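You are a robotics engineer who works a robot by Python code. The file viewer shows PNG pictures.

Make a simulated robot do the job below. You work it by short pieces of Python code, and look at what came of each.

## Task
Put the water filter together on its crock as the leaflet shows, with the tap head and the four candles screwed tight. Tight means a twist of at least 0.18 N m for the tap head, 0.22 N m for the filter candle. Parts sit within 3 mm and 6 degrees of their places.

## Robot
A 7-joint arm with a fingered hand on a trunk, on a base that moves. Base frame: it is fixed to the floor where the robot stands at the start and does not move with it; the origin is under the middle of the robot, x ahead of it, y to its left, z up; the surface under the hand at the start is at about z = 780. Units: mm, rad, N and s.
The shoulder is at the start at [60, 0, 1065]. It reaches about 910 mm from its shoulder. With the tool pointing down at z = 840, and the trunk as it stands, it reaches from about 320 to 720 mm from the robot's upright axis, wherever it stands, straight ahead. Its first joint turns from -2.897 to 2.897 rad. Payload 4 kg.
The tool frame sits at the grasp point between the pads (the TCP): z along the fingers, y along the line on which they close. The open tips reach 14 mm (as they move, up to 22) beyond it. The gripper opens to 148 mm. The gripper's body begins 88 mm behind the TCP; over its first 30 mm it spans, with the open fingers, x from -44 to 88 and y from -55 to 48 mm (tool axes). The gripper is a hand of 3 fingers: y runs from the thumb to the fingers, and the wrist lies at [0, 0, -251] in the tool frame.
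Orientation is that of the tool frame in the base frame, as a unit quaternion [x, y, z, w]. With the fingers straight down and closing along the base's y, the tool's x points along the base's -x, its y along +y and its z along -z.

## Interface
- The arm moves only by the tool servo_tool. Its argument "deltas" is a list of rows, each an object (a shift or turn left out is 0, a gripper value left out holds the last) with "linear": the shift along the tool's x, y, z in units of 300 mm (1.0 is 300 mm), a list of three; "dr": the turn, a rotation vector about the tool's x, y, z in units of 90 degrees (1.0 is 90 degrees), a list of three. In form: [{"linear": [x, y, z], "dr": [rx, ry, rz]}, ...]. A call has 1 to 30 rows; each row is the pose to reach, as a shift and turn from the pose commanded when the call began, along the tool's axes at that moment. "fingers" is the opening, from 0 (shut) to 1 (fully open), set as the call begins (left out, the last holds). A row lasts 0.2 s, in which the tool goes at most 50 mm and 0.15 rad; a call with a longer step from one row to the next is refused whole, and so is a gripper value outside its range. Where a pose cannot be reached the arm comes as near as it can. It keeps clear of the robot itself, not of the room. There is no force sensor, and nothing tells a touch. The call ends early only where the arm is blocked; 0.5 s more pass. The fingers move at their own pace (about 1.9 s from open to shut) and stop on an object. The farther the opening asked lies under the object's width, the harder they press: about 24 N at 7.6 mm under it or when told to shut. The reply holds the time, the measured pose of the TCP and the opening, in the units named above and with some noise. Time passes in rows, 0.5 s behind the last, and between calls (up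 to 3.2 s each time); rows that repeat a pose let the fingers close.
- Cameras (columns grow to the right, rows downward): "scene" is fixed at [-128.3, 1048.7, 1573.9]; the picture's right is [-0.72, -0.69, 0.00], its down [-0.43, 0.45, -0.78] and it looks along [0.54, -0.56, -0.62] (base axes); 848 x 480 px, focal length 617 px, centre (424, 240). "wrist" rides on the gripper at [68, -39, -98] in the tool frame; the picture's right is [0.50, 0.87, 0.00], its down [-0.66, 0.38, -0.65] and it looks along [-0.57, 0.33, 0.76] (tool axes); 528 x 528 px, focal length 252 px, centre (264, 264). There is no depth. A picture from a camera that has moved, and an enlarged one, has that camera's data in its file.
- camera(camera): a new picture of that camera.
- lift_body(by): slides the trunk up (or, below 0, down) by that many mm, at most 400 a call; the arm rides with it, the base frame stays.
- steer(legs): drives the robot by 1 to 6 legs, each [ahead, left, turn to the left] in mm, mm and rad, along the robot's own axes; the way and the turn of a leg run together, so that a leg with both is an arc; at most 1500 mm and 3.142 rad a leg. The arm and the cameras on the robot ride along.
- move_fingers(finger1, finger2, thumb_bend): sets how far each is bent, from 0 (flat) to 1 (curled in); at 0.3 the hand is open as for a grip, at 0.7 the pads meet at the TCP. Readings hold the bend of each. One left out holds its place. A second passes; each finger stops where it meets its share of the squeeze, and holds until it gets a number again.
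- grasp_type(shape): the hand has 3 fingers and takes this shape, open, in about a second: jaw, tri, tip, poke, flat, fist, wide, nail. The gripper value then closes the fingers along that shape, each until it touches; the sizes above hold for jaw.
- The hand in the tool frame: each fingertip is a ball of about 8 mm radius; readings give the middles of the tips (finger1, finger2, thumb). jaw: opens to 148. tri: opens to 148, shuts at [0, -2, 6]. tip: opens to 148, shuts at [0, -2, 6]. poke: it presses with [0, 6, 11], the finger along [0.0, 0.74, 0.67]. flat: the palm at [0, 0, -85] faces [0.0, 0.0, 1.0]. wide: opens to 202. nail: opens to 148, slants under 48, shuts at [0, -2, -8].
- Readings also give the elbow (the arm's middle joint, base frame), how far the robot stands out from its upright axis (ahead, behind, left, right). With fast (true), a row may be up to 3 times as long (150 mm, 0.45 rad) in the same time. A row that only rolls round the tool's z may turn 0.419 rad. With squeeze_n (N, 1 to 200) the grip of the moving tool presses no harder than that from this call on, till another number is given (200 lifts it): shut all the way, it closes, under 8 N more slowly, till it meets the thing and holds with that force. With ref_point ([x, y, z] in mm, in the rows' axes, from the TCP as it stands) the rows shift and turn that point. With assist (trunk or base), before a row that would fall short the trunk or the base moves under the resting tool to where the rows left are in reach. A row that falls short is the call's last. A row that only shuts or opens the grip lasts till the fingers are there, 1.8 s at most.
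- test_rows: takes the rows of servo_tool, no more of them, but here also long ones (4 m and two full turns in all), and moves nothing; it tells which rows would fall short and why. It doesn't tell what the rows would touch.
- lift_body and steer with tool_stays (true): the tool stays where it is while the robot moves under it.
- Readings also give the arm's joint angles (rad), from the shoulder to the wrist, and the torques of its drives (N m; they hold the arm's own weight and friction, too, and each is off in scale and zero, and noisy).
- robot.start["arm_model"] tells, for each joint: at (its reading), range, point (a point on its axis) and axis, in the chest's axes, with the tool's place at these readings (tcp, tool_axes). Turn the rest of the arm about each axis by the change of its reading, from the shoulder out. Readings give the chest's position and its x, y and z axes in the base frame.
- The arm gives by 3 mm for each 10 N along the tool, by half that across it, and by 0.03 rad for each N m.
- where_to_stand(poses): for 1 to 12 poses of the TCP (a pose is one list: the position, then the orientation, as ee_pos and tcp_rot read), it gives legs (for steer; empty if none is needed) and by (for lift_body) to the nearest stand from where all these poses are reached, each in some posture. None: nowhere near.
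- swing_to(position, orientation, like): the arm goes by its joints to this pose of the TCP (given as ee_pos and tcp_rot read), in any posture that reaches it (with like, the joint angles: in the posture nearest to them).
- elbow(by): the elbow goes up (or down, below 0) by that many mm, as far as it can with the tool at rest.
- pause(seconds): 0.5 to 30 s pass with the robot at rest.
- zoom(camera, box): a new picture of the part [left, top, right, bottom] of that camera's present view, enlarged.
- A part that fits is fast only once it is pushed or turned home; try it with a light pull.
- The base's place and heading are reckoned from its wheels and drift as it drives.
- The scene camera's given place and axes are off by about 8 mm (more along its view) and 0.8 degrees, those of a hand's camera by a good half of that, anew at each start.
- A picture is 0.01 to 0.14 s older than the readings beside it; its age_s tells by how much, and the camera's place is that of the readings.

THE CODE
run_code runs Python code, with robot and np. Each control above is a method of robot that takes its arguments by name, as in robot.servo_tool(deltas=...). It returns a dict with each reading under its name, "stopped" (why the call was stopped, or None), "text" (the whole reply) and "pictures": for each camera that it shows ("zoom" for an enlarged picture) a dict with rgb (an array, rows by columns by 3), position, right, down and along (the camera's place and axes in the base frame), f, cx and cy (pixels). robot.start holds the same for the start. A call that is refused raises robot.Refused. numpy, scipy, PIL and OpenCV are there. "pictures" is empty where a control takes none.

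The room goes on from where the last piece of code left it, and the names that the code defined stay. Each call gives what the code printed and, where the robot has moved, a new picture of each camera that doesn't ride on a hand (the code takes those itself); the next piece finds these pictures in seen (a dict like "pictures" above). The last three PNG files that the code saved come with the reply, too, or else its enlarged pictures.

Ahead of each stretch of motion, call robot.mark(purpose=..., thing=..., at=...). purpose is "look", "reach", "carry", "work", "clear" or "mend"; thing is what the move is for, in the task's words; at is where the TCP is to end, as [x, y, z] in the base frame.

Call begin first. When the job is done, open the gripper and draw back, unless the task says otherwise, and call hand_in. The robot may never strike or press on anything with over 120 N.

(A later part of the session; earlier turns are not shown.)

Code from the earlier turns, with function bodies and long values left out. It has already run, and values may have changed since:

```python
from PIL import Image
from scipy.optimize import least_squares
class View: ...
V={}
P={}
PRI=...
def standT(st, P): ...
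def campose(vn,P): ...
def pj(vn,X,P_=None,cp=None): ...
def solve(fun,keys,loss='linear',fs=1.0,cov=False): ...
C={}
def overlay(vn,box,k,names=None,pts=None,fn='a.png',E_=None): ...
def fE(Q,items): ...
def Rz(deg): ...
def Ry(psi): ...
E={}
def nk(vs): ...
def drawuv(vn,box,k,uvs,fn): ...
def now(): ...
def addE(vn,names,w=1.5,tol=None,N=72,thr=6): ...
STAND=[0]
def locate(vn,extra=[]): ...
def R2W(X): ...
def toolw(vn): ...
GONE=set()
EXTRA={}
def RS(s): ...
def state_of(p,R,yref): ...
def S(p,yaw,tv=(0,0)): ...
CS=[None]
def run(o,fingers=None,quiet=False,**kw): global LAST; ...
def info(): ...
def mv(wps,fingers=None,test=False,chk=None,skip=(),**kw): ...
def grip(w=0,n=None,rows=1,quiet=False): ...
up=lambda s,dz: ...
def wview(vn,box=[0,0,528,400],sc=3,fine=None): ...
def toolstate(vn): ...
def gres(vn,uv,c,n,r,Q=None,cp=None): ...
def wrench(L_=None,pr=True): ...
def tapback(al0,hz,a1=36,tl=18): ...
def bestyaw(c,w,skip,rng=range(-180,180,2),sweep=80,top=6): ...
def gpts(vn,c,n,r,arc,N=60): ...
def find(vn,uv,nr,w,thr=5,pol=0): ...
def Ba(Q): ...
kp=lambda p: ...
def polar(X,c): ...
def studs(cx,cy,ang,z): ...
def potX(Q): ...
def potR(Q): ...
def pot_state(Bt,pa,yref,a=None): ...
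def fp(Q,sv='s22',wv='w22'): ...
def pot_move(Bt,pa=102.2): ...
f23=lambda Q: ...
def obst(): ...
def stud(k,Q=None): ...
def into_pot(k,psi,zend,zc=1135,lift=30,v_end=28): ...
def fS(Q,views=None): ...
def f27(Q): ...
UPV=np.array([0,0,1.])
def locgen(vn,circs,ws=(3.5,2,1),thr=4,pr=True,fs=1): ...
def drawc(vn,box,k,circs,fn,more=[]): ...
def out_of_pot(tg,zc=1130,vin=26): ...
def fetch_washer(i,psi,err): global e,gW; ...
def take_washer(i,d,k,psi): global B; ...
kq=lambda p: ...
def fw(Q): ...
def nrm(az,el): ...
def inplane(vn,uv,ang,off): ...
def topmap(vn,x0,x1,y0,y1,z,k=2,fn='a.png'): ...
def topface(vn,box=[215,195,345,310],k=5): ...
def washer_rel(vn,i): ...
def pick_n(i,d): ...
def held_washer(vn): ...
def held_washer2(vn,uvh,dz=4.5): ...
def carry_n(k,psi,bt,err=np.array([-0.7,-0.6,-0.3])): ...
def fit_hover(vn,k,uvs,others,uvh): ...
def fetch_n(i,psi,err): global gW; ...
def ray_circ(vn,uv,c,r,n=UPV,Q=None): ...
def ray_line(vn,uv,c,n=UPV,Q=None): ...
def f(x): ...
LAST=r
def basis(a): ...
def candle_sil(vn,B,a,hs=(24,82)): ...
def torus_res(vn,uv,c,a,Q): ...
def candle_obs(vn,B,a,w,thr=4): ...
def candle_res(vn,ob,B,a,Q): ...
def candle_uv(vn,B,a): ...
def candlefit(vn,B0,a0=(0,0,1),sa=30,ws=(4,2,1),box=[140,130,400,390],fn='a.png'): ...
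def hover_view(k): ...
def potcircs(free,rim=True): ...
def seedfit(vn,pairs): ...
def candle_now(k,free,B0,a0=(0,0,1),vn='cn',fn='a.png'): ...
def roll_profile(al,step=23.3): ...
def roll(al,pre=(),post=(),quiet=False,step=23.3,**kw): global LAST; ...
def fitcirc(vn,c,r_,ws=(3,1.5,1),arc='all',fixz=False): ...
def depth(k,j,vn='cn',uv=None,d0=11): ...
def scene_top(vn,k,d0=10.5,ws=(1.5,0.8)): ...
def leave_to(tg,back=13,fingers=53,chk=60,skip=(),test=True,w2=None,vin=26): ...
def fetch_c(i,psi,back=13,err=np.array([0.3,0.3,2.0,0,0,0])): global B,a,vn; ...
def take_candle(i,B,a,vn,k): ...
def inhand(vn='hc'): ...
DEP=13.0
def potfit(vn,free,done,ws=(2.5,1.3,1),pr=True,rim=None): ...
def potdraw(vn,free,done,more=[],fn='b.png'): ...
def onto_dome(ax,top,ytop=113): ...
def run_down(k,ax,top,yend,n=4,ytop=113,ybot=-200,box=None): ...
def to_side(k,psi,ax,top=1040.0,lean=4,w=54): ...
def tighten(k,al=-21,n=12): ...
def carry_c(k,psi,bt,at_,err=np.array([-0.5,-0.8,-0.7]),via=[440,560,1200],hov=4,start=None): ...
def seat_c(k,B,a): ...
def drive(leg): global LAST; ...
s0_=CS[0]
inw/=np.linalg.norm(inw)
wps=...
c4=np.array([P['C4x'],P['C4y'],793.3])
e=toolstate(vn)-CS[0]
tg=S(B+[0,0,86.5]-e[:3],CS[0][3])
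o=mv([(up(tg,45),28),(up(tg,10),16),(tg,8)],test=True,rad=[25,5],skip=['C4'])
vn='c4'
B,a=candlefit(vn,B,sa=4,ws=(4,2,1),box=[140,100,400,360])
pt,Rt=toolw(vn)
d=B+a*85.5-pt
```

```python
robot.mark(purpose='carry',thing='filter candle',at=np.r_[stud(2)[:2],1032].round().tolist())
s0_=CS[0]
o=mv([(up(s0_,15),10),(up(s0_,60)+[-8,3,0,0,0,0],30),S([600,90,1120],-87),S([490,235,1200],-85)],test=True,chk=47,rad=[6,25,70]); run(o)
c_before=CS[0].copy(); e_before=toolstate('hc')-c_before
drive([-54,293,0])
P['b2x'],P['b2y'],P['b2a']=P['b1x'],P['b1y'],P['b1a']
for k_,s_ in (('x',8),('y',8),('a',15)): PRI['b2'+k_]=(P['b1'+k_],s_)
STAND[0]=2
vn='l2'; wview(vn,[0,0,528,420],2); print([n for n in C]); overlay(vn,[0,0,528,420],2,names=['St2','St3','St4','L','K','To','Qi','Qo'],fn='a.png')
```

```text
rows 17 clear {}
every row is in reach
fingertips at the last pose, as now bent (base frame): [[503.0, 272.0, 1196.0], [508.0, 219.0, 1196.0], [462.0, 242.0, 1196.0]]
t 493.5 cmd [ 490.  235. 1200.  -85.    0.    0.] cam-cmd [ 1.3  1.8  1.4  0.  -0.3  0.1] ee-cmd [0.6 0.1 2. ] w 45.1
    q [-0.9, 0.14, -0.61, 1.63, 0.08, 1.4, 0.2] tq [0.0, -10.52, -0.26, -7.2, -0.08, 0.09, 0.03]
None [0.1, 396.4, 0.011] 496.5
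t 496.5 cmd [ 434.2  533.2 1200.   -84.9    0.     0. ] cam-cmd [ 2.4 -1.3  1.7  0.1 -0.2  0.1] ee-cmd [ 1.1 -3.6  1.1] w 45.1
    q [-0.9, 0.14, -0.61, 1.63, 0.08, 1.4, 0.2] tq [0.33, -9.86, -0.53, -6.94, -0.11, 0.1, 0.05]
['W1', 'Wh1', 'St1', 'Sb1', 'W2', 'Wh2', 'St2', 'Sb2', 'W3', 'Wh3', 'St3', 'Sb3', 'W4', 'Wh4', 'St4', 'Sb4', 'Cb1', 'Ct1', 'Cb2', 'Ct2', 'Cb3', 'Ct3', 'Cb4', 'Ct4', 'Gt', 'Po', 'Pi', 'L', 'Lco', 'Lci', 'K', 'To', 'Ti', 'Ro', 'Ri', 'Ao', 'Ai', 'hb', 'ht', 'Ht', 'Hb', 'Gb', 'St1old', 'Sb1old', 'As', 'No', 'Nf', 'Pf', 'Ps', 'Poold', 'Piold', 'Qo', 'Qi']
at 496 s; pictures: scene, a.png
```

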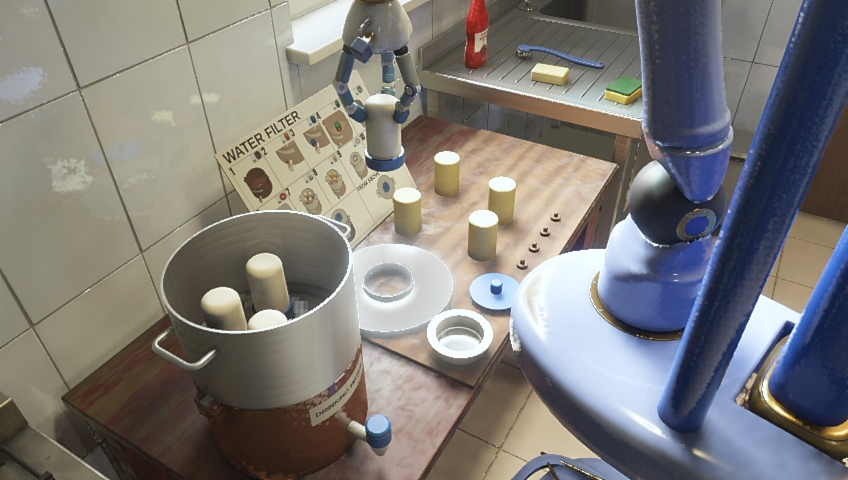

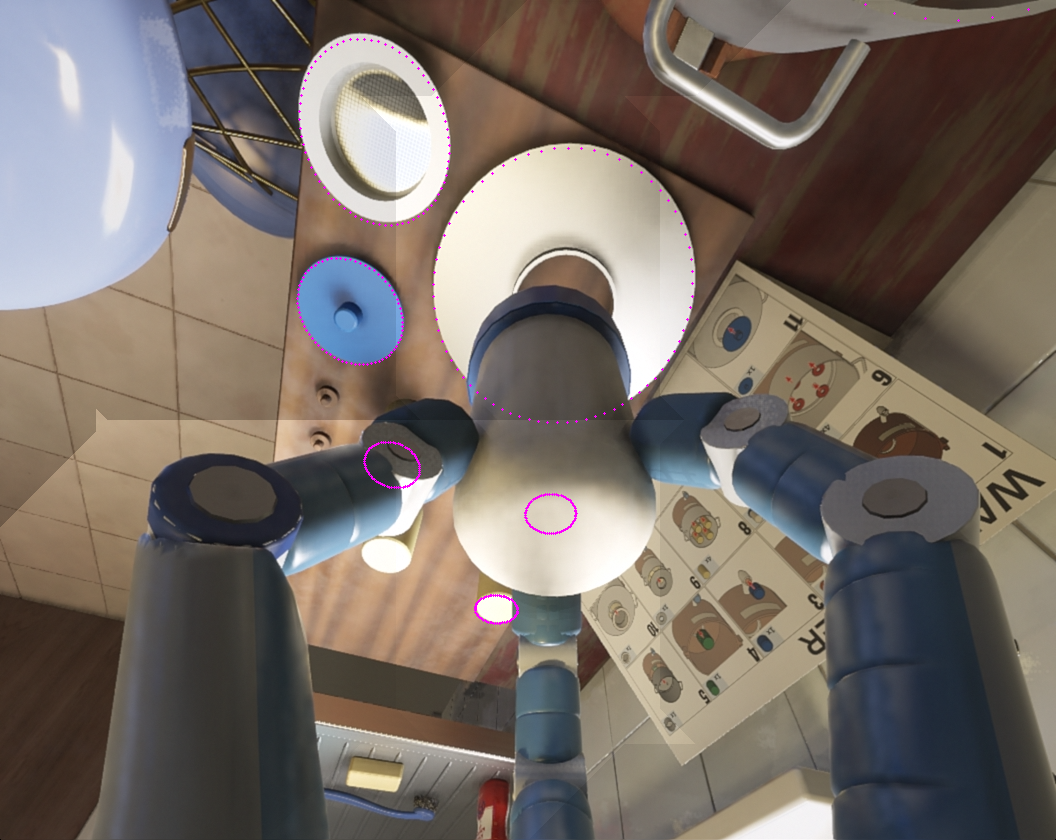

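```python
for w_ in (4,2,1):
    addE(vn,['L','K','To','Qo','Qi','St1','St3'],w_); locate(vn) if w_==1 else solve(lambda Q:fE(Q,[(k,v) for k,v in E.items() if k[0]==vn and len(v)])/0.4,['b2x','b2y','b2a']+nk([vn]),loss='cauchy',fs=2)
overlay(vn,[0,0,528,420],2,names=['St1','St3','L','K','To','Qi','Qo'],fn='a.png')
# keep the command's offset from the measured pose as it was before the drive
ss=[]
for i in range(6):
    p,R=now(); Rb,_=standT(2,P); ss.append(state_of(R2W(p),Rb@R,CS[0][3]))
ss=np.mean(ss,0); print(ss,toolstate(vn),CS[0])
```

```text
b2x=-0.2±1.1, b2y=-10.4±1.1, b2a=-8.2±2.5, l2_x=-0.0±1.0, l2_y=-0.0±1.0, l2_z=-2.0±0.3, l2_rx=-1.8±0.9, l2_ry=-4.5±0.9, l2_rz=-0.1±2.5
l2/L:55 0.10; l2/K:72 0.17; l2/To:72 0.07; l2/Qo:2 0.12; l2/Qi:3 0.07; l2/St1:62 0.11; l2/St3:52 0.15
[ 435.3  529.8 1201.7  -85.    -0.2    0.1] [ 435.7  529.6 1200.   -85.    -0.3   -0.1] [ 434.2  533.2 1200.   -84.9    0.     0. ]
at 496 s; pictures: a.png
```

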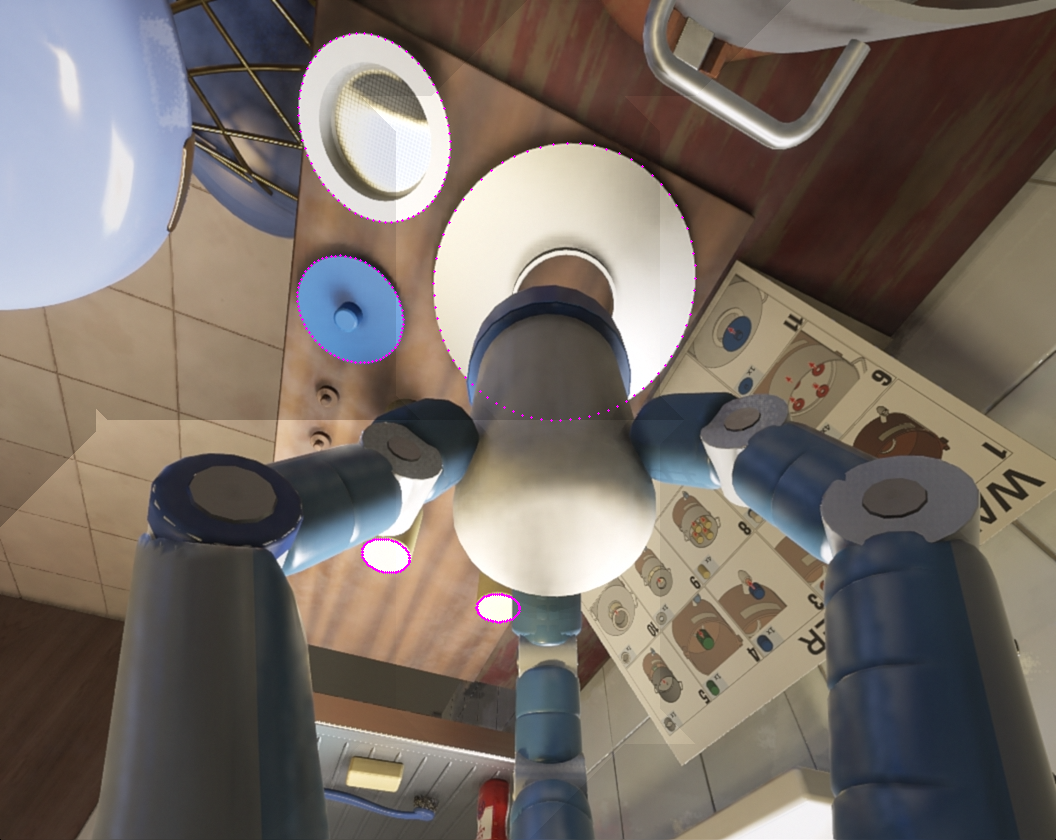

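```python
CS[0]=S([434.5,528.3,1200],-85.0)
bt,at_=inhand()
k=2; psi=-85; aw=Ry(psi)@at_; tv=np.degrees(np.array([aw[1],-aw[0]])); e_=S([0,0,0],psi,tv); e_[:3]=stud(2)+[0,0,5]-RS(e_)@bt-np.array([-0.7,0,0.3])
o=mv([S([388,728,1200],psi,tv),(S(np.r_[e_[:2],1130],psi,tv),34),(up(e_,18),26),(e_,9)],test=True,chk=47,rad=[26,20,8],skip=['floor','board'])
b=np.array([s[:3]+RS(s)@bt for s in o]); rr=np.hypot(b[:,0]-P['Qx'],b[:,1]-P['Qy']); print(np.c_[rr,b[:,2]].round())
assert (b[(rr>114.5-32),2]>1093).all()
run(o); W0=wrench(); vn=hover_view(2)
```

```text
candle B [ 436.   530.  1115.3] tilt mrad [ 2.3 -9.8] sd [0.1 0.1 0.2 1.9 2.2] n 36 17 [30, 30] med 0.07
[ 0.4  1.  86.4] [-0.0139, -0.0014, -0.9999]
rows 14 clear {'pot': (3.3, 'th0', [384.0, 726.0, 1044.0])}
every row is in reach
fingertips at the last pose, as now bent (base frame): [[394.0, 762.0, 1038.0], [399.0, 709.0, 1039.0], [353.0, 732.0, 1040.0]]
[[ 236. 1114.]
 [ 207. 1114.]
 [ 169. 1114.]
 [ 132. 1114.]
 [  95. 1114.]
 [  62. 1111.]
 [  55. 1082.]
 [  57. 1051.]
 [  57. 1025.]
 [  57. 1001.]
 [  57.  978.]
 [  57.  966.]
 [  57.  960.]
 [  57.  958.]]
t 499.5 cmd [ 384.4  725.5 1044.2  -85.    -0.8    0. ] cam-cmd [-0.7  0.1  1.5 -0.1 -0.   0.1] ee-cmd [-1.  -1.5  0.2] w 44.6
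    q [-1.12, 0.47, -0.41, 1.68, 0.2, 1.05, 0.56] tq [0.2, -16.21, -1.19, -6.26, -0.06, 0.01, 0.02]
   load by hand: F [-1.3 -1.   3.3] M [0.31, -0.33, -0.01] res [-0.2, -1.97, -0.24, -0.64, 0.04, -0.04, 0.02]
at 500 s; pictures: scene, a.png, b.png
```

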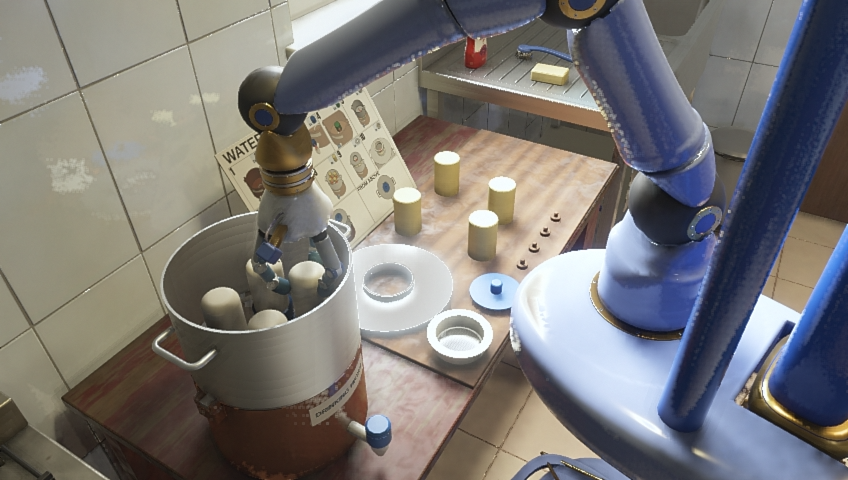

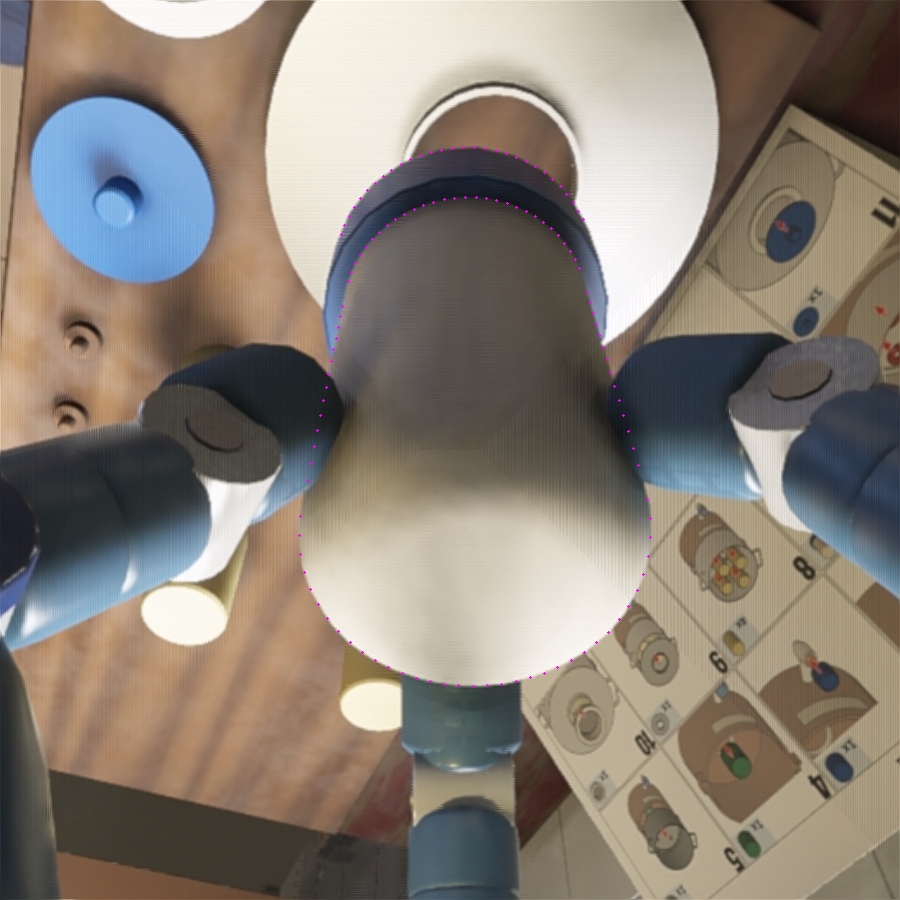

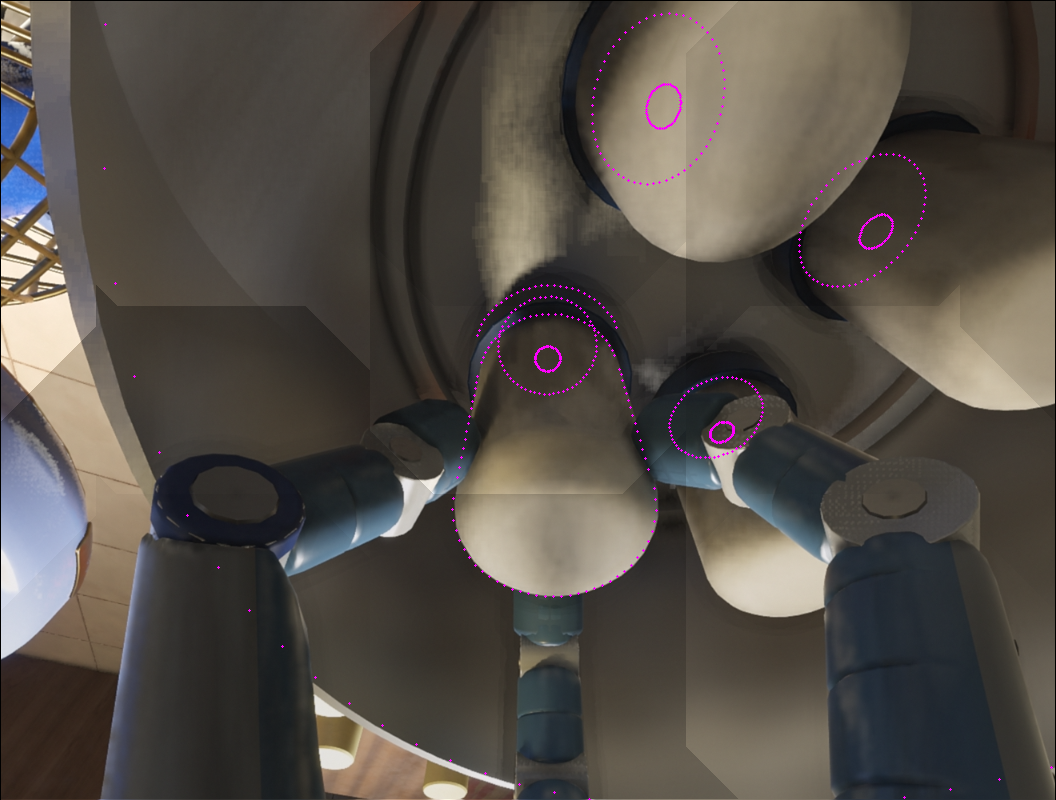

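```python
for k_ in 'xyz': PRI[f'{vn}_{k_}']=(0,2.5)
e=potfit(vn,[],[0,1,3],ws=(7,4,2,1))
pt,Rt=toolw(vn); B,a=candlefit(vn,pt+Rt@bt,Rt@at_,fn=None); print('stud-B',stud(2)-B,'in hand',Rt.T@(B-pt))
potdraw(vn,[],[0,1,3],candle_uv(vn,B,a))
```

```text
cp2_x=2.2±0.2, cp2_y=-0.9±0.2, cp2_z=-1.0±0.2, cp2_rx=-1.5±1.2, cp2_ry=0.3±1.1, cp2_rz=1.7±0.9
    [] [(0, 52, np.float64(0.1)), (1, 88, np.float64(0.09)), (3, 77, np.float64(0.13))]
   tool-cmd [ 1.6 -0.9  0.5  0.  -0.1  0.1]
   candle B [387.1 723.7 958.5] tilt mrad [1.1 8.4] sd [0.1 0.1 0.2 2.3 2.5] n 36 18 [23, 30] med 0.12
stud-B [-2.5  1.2 -5.4] in hand [ 0.3  1.3 86.3]
at 500 s; pictures: b.png
```

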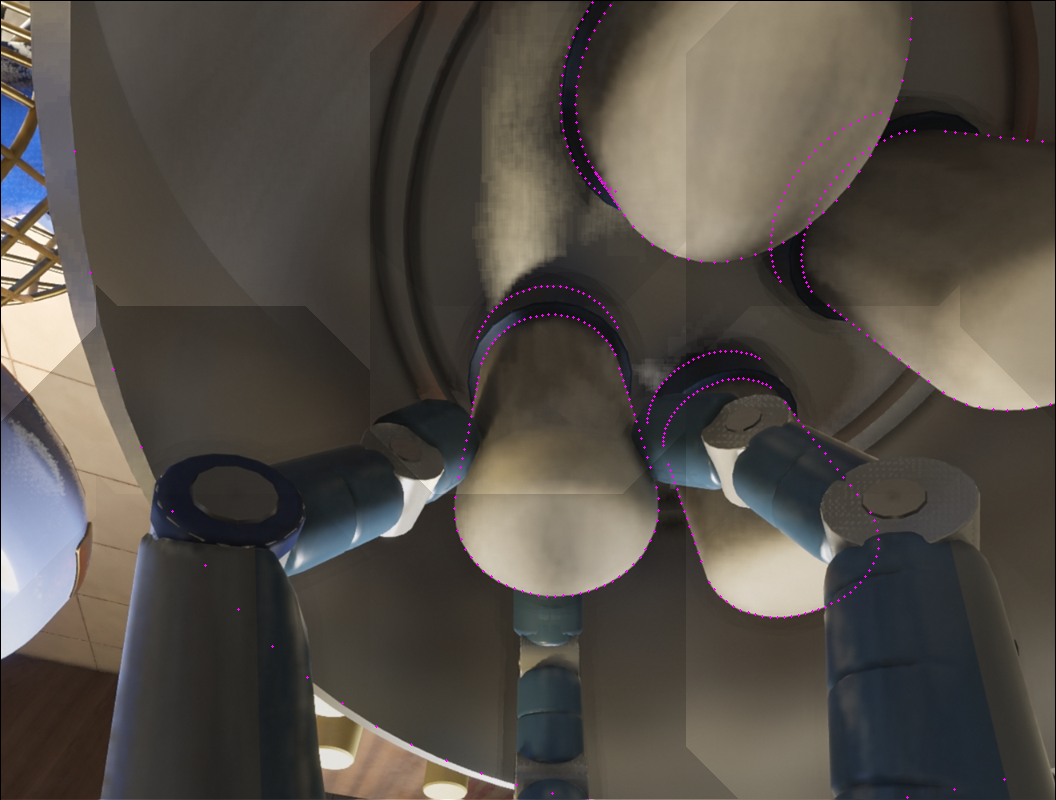

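```python
P['b2x']+=2.3; P['cp2_x']-=2.3; CS[0]=CS[0]+[2.3,0,0,0,0,0]
w=seat_c(2,B,a)
wview('cn',[130,0,528,340],2.6); e=potfit('cn',[],[0,1,3],ws=(5,3,1.5,1)); B,a=candlefit('cn',stud(2)-[0,0,8],box=[130,0,528,340]); print(B-stud(2))
```

```text
t 501.8 cmd [ 384.1  726.  1029.5 -107.    -0.8    0. ] cam-cmd [-0.9  1.4  2.7  0.4 -0.   0.1] ee-cmd [-0.8 -1.8  1.4] w 44.7
    q [-1.18, 0.5, -0.48, 1.7, 0.25, 1.02, 0.91] tq [-0.56, -12.13, -0.87, -5.18, 0.07, 0.03, -0.01]
   load by hand: F [ 0.7  2.6 -3.3] M [-0.51, 0.26, 0.01] res [-0.96, 2.22, 0.37, 0.31, 0.17, -0.02, -0.01]
cn_x=-0.1±0.2, cn_y=-1.8±0.2, cn_z=-1.0±0.2, cn_rx=-0.3±1.1, cn_ry=-0.1±1.1, cn_rz=2.0±0.9
    [] [(0, 54, np.float64(0.15)), (1, 41, np.float64(0.1)), (3, 91, np.float64(0.12))]
   tool-cmd [-0.8 -0.4  1.7  0.5 -0.   0.1]
   candle B [384.3 725.1 945.4] tilt mrad [ 1.7 -3.3] sd [0.1 0.1 0.2 1.5 3. ] n 36 17 [26, 28] med 0.14
[-0.3  0.3 -7.7]
at 502 s; pictures: scene, a.png
```

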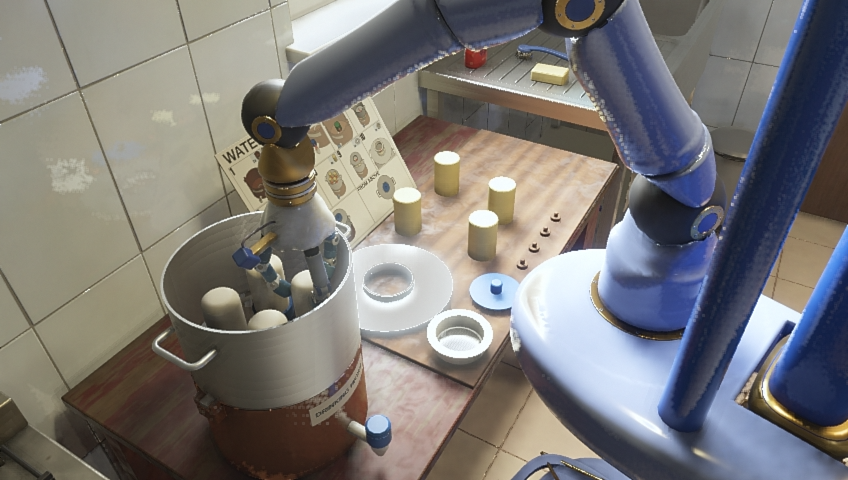

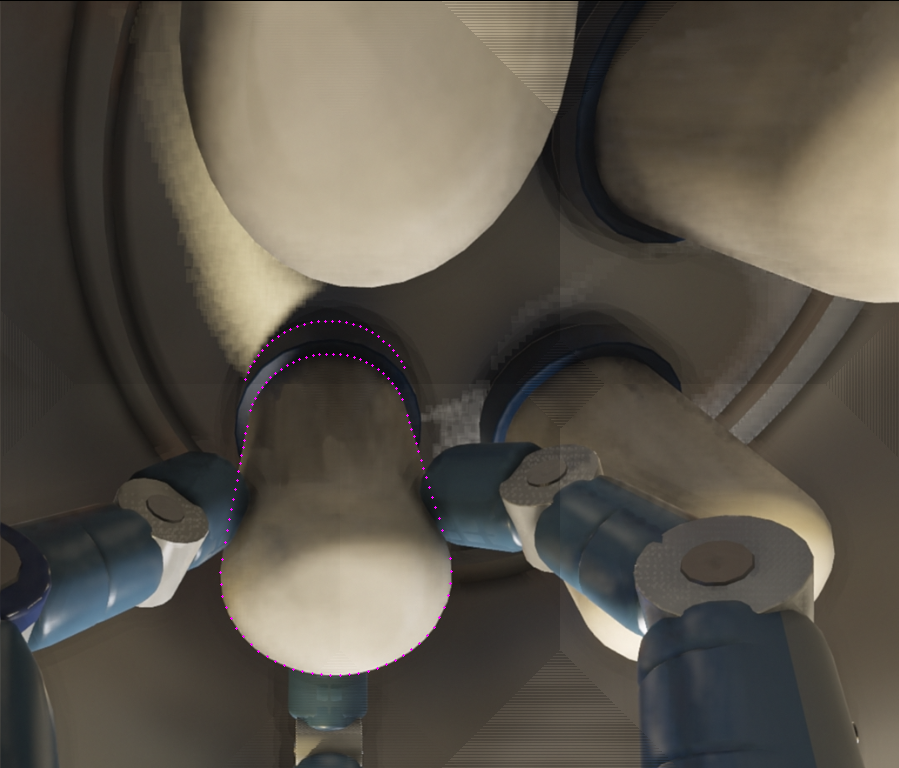

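```python
robot.mark(purpose='work',thing='filter candle',at=np.r_[stud(2)[:2],1050].round().tolist())
ax=stud(2)[:2]-[-0.3,-0.5]
run_down(2,ax,1045.2,-84,ybot=-206,box=[270,240,350,310])
Image.fromarray(np.concatenate([V[f'sx{i}'].render([278,245,338,305],5) for i in range(4)],1)).save('b.png')
```

```text
sx depth [9.47, -0.08] 12 0.32
0 F [  0.2   3.6 -11.7] tq7 0.09 z 1054.9 q7 2.44
sx depth [10.9, -0.11] 11 0.32
1 F [  3.3   3.9 -11.8] tq7 0.05 z 1054.8 q7 2.428
sx depth [12.53, -0.06] 10 0.33
2 F [  2.2   3.9 -13.5] tq7 0.02 z 1050.5 q7 2.414
sx depth [13.29, -0.41] 13 2.51
3 F [ -2.8  -0.9 -12.6] tq7 0.16 z 1051.6 q7 0.497
at 533 s; pictures: scene, b.png
```

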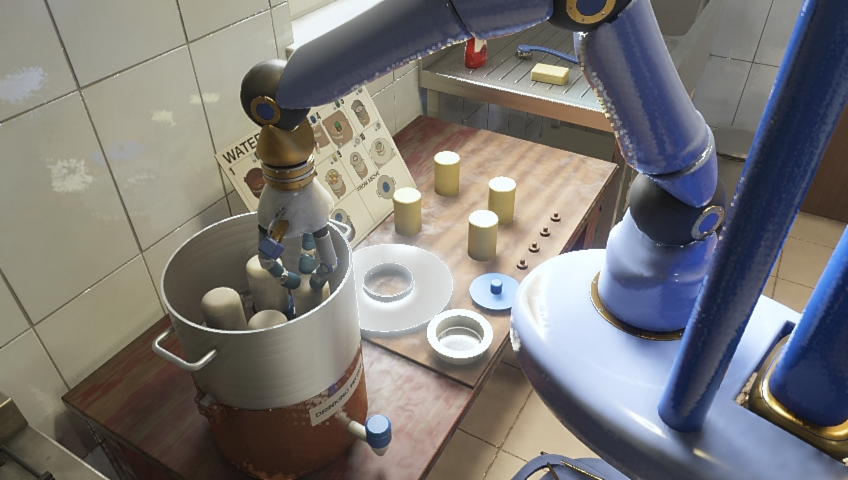

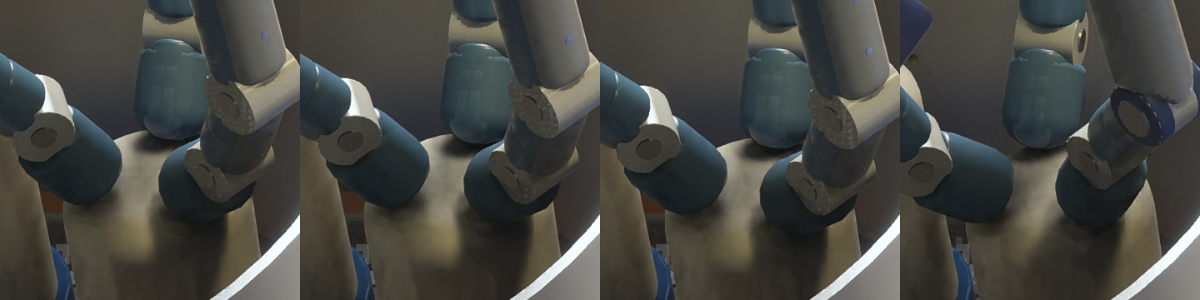

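```python
to_side(2,-84,ax); wrench()
w=tighten(2)
V['ss']=View('scene',1); V['ss'].cover([385,140,525,270],4); overlay('ss',[385,140,525,270],7,names=['St1','St2','St3','St4','Sb1','Sb2','Sb3','Sb4'],fn='a.png')
for i in (1,2,3,4): print(i); bestyaw([P[f'S{i}x'],P[f'S{i}y'],868],68,[f'S{i}'],rng=range(-140,40,4),top=3)
```

```text
t 535.2 cmd [ 385.1  725.7 1025.8  -84.    -3.4    2.2] cam-cmd [-1.   0.9  1.6  0.2 -0.3  0.1] ee-cmd [-0.1 -1.1 -0.4] w 53.9
    q [-1.18, 0.55, -0.5, 1.64, 0.26, 1.09, 0.5] tq [0.97, -14.88, -1.35, -6.0, 0.04, 0.14, 0.01]
   load by hand: F [2.  1.3 0.4] M [-0.17, 0.61, -0.04] res [0.57, 0.18, 0.12, -0.58, 0.16, 0.02, 0.01]
grip 45.5 tq7 0.03
[(3.2, 'pot', 'f20'), (13.0, 'c3', 'f11')]
t 537.9 cmd [ 385.2  725.6 1025.8 -105.    -2.4    3.2] cam-cmd [-2.5 -0.6  1.4  0.7 -0.2  0.2] ee-cmd [-0.5 -2.3 -0.7] w 44.7
    q [-1.23, 0.57, -0.59, 1.64, 0.35, 1.11, 0.78] tq [0.43, -17.98, -2.27, -7.26, 0.36, -0.1, 0.37]
   load by hand: F [-0.   1.2  5.8] M [0.13, -0.14, -0.37] res [0.03, -2.98, -0.45, -1.91, 0.45, -0.23, 0.37]
[[27.8, 13.7, 7.2], [-24.3, 16.9, 5.0], [-0.3, -29.7, 6.2]]
1
(30, -140, [])
(30, -136, [])
(30, -132, [])
2
(30, -140, [])
(30, -136, [])
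(30, -132, [])
3
(30, -140, [])
(30, -136, [])
(30, -132, [])
4
(30, -140, [])
(30, -136, [])
(30, -132, [])
at 538 s; pictures: scene, a.png
```

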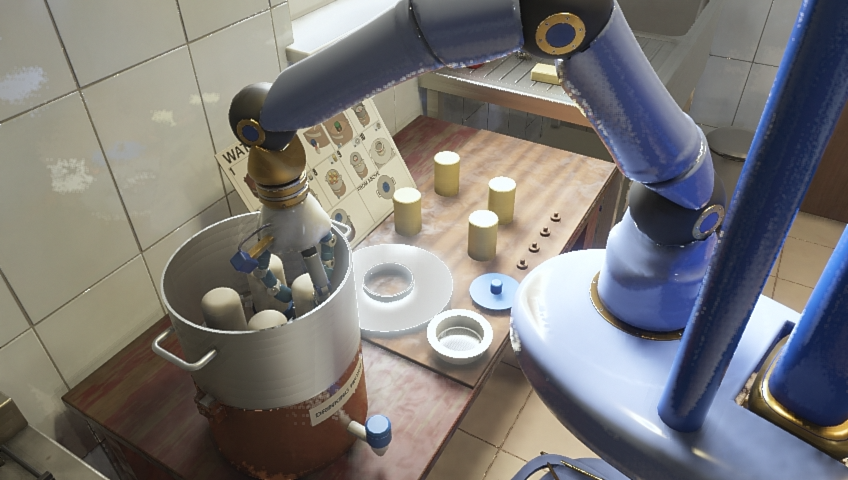

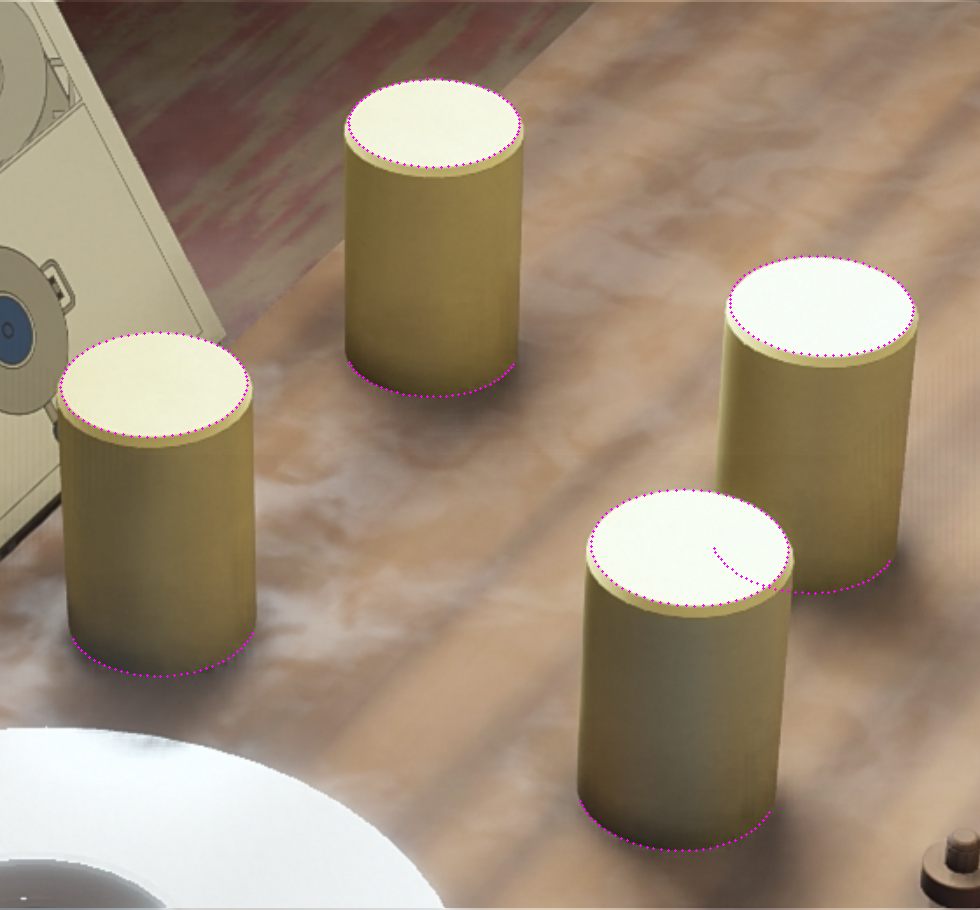

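```python
EXTRA['c2']=(stud(2)[0],stud(2)[1],0,24.75,1040)
HS=85.7
def sleevefit(vn,B0,a0=(0,0,1),sa=30,ws=(4,2,1),box=[140,100,400,360],fn='a.png'):
    a0=np.array(a0,float)/a0[2]; x=np.r_[B0,a0[:2]*1000]; x0=x.copy()
    ba=lambda x:(x[:3],np.r_[x[3:]/1000,1]/np.linalg.norm(np.r_[x[3:]/1000,1]))
    for w in ws:
        B,a=ba(x); ob=sleeve_obs(vn,B,a,w)
        s=least_squares(lambda x:np.r_[sleeve_res(vn,ob,*ba(x),P)/0.4,(x-x0)/[4,4,4,sa,sa]],x,loss='cauchy'); x=s.x
    B,a=ba(x); rr=sleeve_res(vn,ob,B,a,P); sd=np.sqrt(np.diag(np.linalg.inv(s.jac.T@s.jac)))
    print('   sleeve B',B,'tilt mrad',x[3:],'sd',sd,'n',[len(e) for e in ob],'med',np.median(np.abs(rr)).round(2))
    if fn: drawuv(vn,box,900/(box[2]-box[0]),sleeve_uv(vn,B,a),fn)
    return B,a
def cyl_sil(vn,B,a,R_,hs):
    pos,R=campose(vn,P); a=np.asarray(a,float); v=pos-B; v=v-(v@a)*a; L=np.linalg.norm(v); u=v/L; w=np.cross(a,u); X=[];N=[]
    for sg in (1,-1):
        n=u*R_/L+sg*w*np.sqrt(max(0,1-(R_/L)**2))
        for h in np.linspace(hs[0],hs[1],14): X.append(B+a*h+R_*n); N.append(n)
    X=np.array(X);N=np.array(N); uv=pj(vn,X); d=pj(vn,X+0.01*N)-uv; return uv,d/np.linalg.norm(d,axis=1)[:,None]
def sleeve_pts(vn,B,a): return [gpts(vn,B+a*HS,a,27.1,'all'),gpts(vn,B,a,28.4,(-1.1,1.1)),cyl_sil(vn,B,a,28.4,(3,78))]
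def sleeve_uv(vn,B,a): return [p[0] for p in sleeve_pts(vn,B,a)]
def sleeve_obs(vn,B,a,w):
    p=sleeve_pts(vn,B,a); return [find(vn,*p[0],w,4,-1),find(vn,*p[1],w,3),find(vn,*p[2],w,4)]
def sleeve_res(vn,ob,B,a,Q):
    pos,_=campose(vn,Q); o=[]
    if len(ob[0]): o.append(gres(vn,ob[0],B+a*HS,a,27.1,Q))
    if len(ob[1]): o.append(gres(vn,ob[1],B,a,28.4,Q))
    if len(ob[2]): o.append((ray_line(vn,ob[2],B,a,Q)-28.4)*V[vn].f/np.linalg.norm(B+a*40-pos))
    return np.concatenate(o)
robot.mark(purpose='reach',thing='sleeve',at=[435,283,872])
tg=S([P['S2x']+1.5,P['S2y'],898],-110)
o=leave_to(tg,back=10,chk=53,skip=['S2','c0','c1','c2','c3']); run(o,fingers=53)
vn='s2'; wview(vn,[140,100,400,360],2.1)
drawuv(vn,[140,100,400,360],3.4,sleeve_uv(vn,np.array([P['S2x'],P['S2y'],793.3]),UPV),'b.png')
```

```text
rows 24 clear {'pot': (1.3, 'f20', [385.0, 726.0, 1026.0])}
every row is in reach
fingertips at the last pose, as now bent (base frame): [[458.0, 314.0, 893.0], [444.0, 264.0, 895.0], [408.0, 302.0, 894.0]]
t 543.2 cmd [ 436.7  283.   898.  -110.     0.     0. ] cam-cmd [ 0.4  0.6  4.1  0.2 -0.2 -0.1] ee-cmd [-0.4 -0.5  2.6] w 51.2
    q [-0.26, 0.63, -0.64, 2.11, 0.66, 0.61, -0.49] tq [0.38, -12.86, -1.96, -3.99, -0.05, 0.08, 0.04]
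at 543 s; pictures: scene, b.png
```

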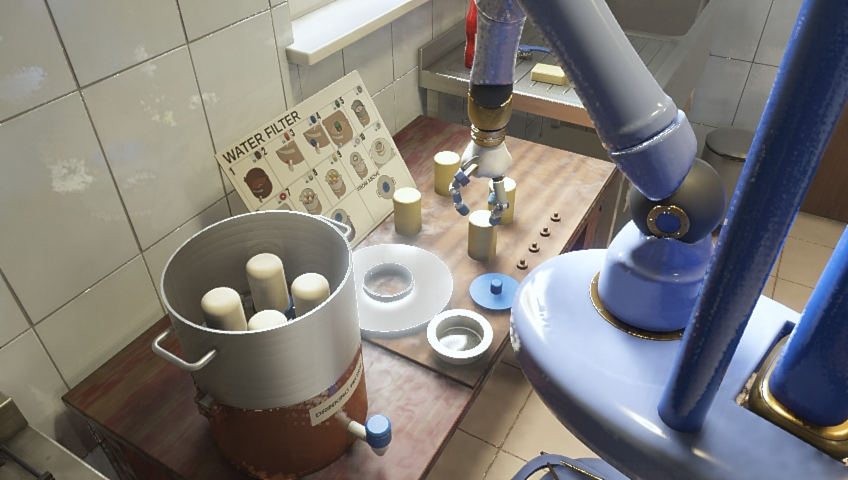

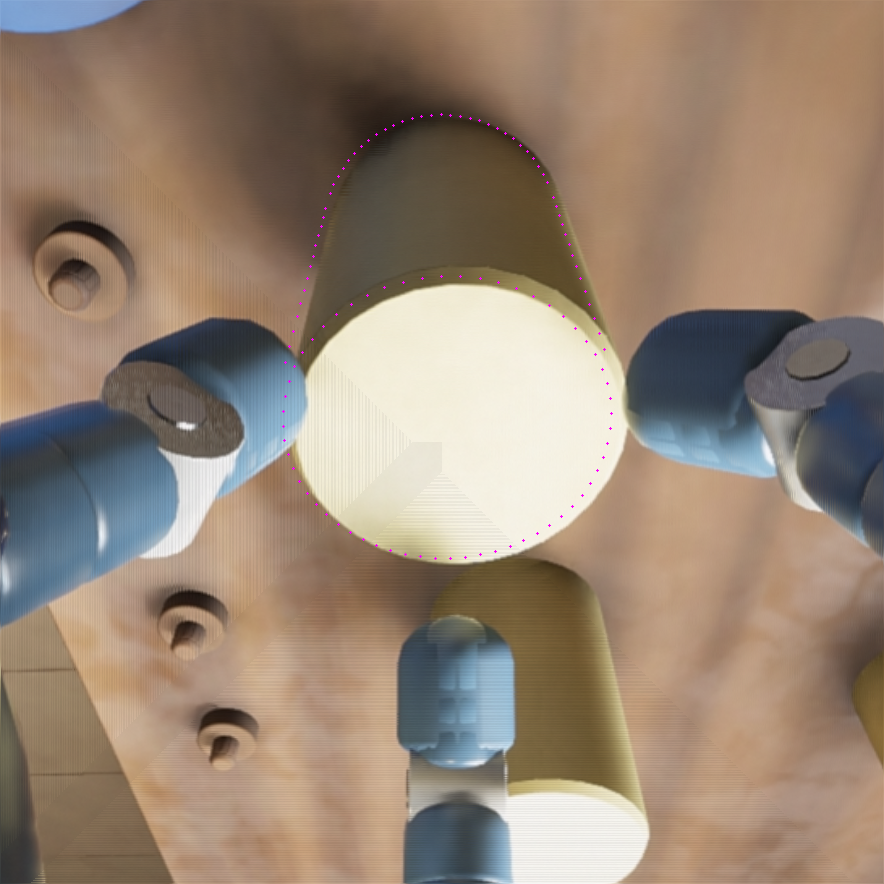

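```python
def take_sleeve(i,vn,k):
    global bt,at_
    B,a=sleevefit(vn,np.array([P[f'S{i}x']+1.5,P[f'S{i}y'],793.3]),sa=4,ws=(6,3,1.5,1),fn=None); pt,Rt=toolw(vn); d=B+a*(HS-8)-pt; print('move',d); assert np.hypot(*d[:2])<6
    mv([(CS[0]+[d[0],d[1],-6,0,0,0],5),(CS[0]+np.r_[d,0,0,0],9)],rad=3,quiet=True,fingers=66); r=grip(0,8,quiet=True); print(r['width'],r['fingertips']); assert 50<r['width']<58
    GONE.add(f'S{i}')
    wview('hs',[140,100,400,360],2.1); pt,Rt=toolw('hs'); B,a=sleevefit('hs',pt+Rt[:,2]*(HS-8),-Rt[:,2]); bt,at_=Rt.T@(B-pt),Rt.T@a; print(bt,np.round(at_,4).tolist())
    robot.mark(purpose='carry',thing='sleeve',at=np.r_[stud(k)[:2],1036].round().tolist())
def carry_s(k,psi,via,err=np.array([-0.3,-0.3,0.3]),hov=4):
    st_=stud(k); aw=Ry(psi)@at_; tv=np.degrees(np.array([aw[1],-aw[0]]))
    e_=S([0,0,0],psi,tv); e_[:3]=np.r_[st_[:2],1040+hov]-RS(e_)@bt-err; s0_=CS[0]; q=np.array([P['Qx'],P['Qy']]); m=q+(e_[:2]-q)*(0.6 if k==0 else 0.9)
    wps=[(up(s0_,15),10),(up(s0_,100),32),S(np.r_[s0_[:2]*0.7+0.3*np.array(via[:2]),1110],s0_[3]+(psi-s0_[3])*0.25),S(via,s0_[3]+(psi-s0_[3])*0.65),S(np.r_[m,1186],psi-(psi-s0_[3])*0.05,tv),(up(e_,20),26),(e_,10)]
    o=mv(wps,test=True,chk=54,rad=[6,30,60,70,26,9],skip=['floor','board'])
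    b=np.array([s[:3]+RS(s)@bt for s in o]); rr=np.hypot(b[:,0]-q[0],b[:,1]-q[1]); near=(rr>114.5-32)&(rr<117.6+75); m1=(b[near,2]-1081.5).min()
    m2=min([99]+[np.hypot(b[b[:,2]<v[4]+3,0]-v[0],b[b[:,2]<v[4]+3,1]-v[1]).min()-28.4-v[3] for n,v in obst().items() if n[0] in 'cCS' and n!=f'c{k}' and (b[:,2]<v[4]+3).any()])
    print('bottom over rim',m1,'to others',m2); assert m1>10 and m2>8
    return o
SLV=[]
def pot_uv(vn,skip=()):
    L_=[]
    for j in range(4):
        if j in skip: continue
        try: L_+=sleeve_uv(vn,stud(j)+[0,0,18-DEP],UPV) if j in SLV else candle_uv(vn,stud(j)-[0,0,DEP],UPV)
        except Exception: pass
    return L_
def hover_s(k):
    vn=f'sp{k}'; wview(vn,[0,0,528,400],2); pt,Rt=toolw(vn)
    drawc(vn,[0,0,528,400],2,[([P['Qx'],P['Qy'],1081.5],114.5,'all')],'b.png',more=pot_uv(vn)+sleeve_uv(vn,pt+Rt@bt,Rt@at_)); return vn
take_sleeve(2,vn,2)
o=carry_s(2,-93,[410,540,1190]); run(o); W0=wrench(); vn=hover_s(2)
```

```text
sleeve B [436.8 282.8 793.8] tilt mrad [ 3.3 -5.2] sd [0.1 0.1 0.2 1.6 1.3] n [53, 22, 25] med 0.14
move [  0.1  -1.2 -30.7]
52.1 [[29.2, 16.7, 5.8], [-29.5, 17.5, 6.0], [0.1, -34.3, 6.2]]
   sleeve B [436.1 283.1 793.8] tilt mrad [-10.  -17.6] sd [0.1 0.1 0.1 1.5 1.2] n [58, 21, 23] med 0.17
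[ 0.8 -0.1 75.9] [-0.0222, -0.0025, -0.9998]
rows 23 clear {}
every row is in reach
fingertips at the last pose, as now bent (base frame): [[399.0, 764.0, 1113.0], [396.0, 705.0, 1115.0], [346.0, 737.0, 1114.0]]
bottom over rim 29.878805228699093 to others 72.46271613500807
t 551.0 cmd [ 385.3  726.  1119.6  -93.    -1.3    0.2] cam-cmd [-0.5 -0.   1.8  0.  -0.3  0.1] ee-cmd [-0.4 -1.3 -0.1] w 52.0
    q [-1.24, 0.42, -0.58, 1.54, 0.22, 1.27, 0.69] tq [-0.07, -14.04, -1.16, -5.92, -0.09, 0.01, 0.02]
   load by hand: F [-1.6 -0.5  0.4] M [0.17, -0.42, -0.01] res [-0.47, -0.7, 0.11, 0.02, 0.02, -0.05, 0.02]
at 551 s; pictures: scene, a.png, b.png
```

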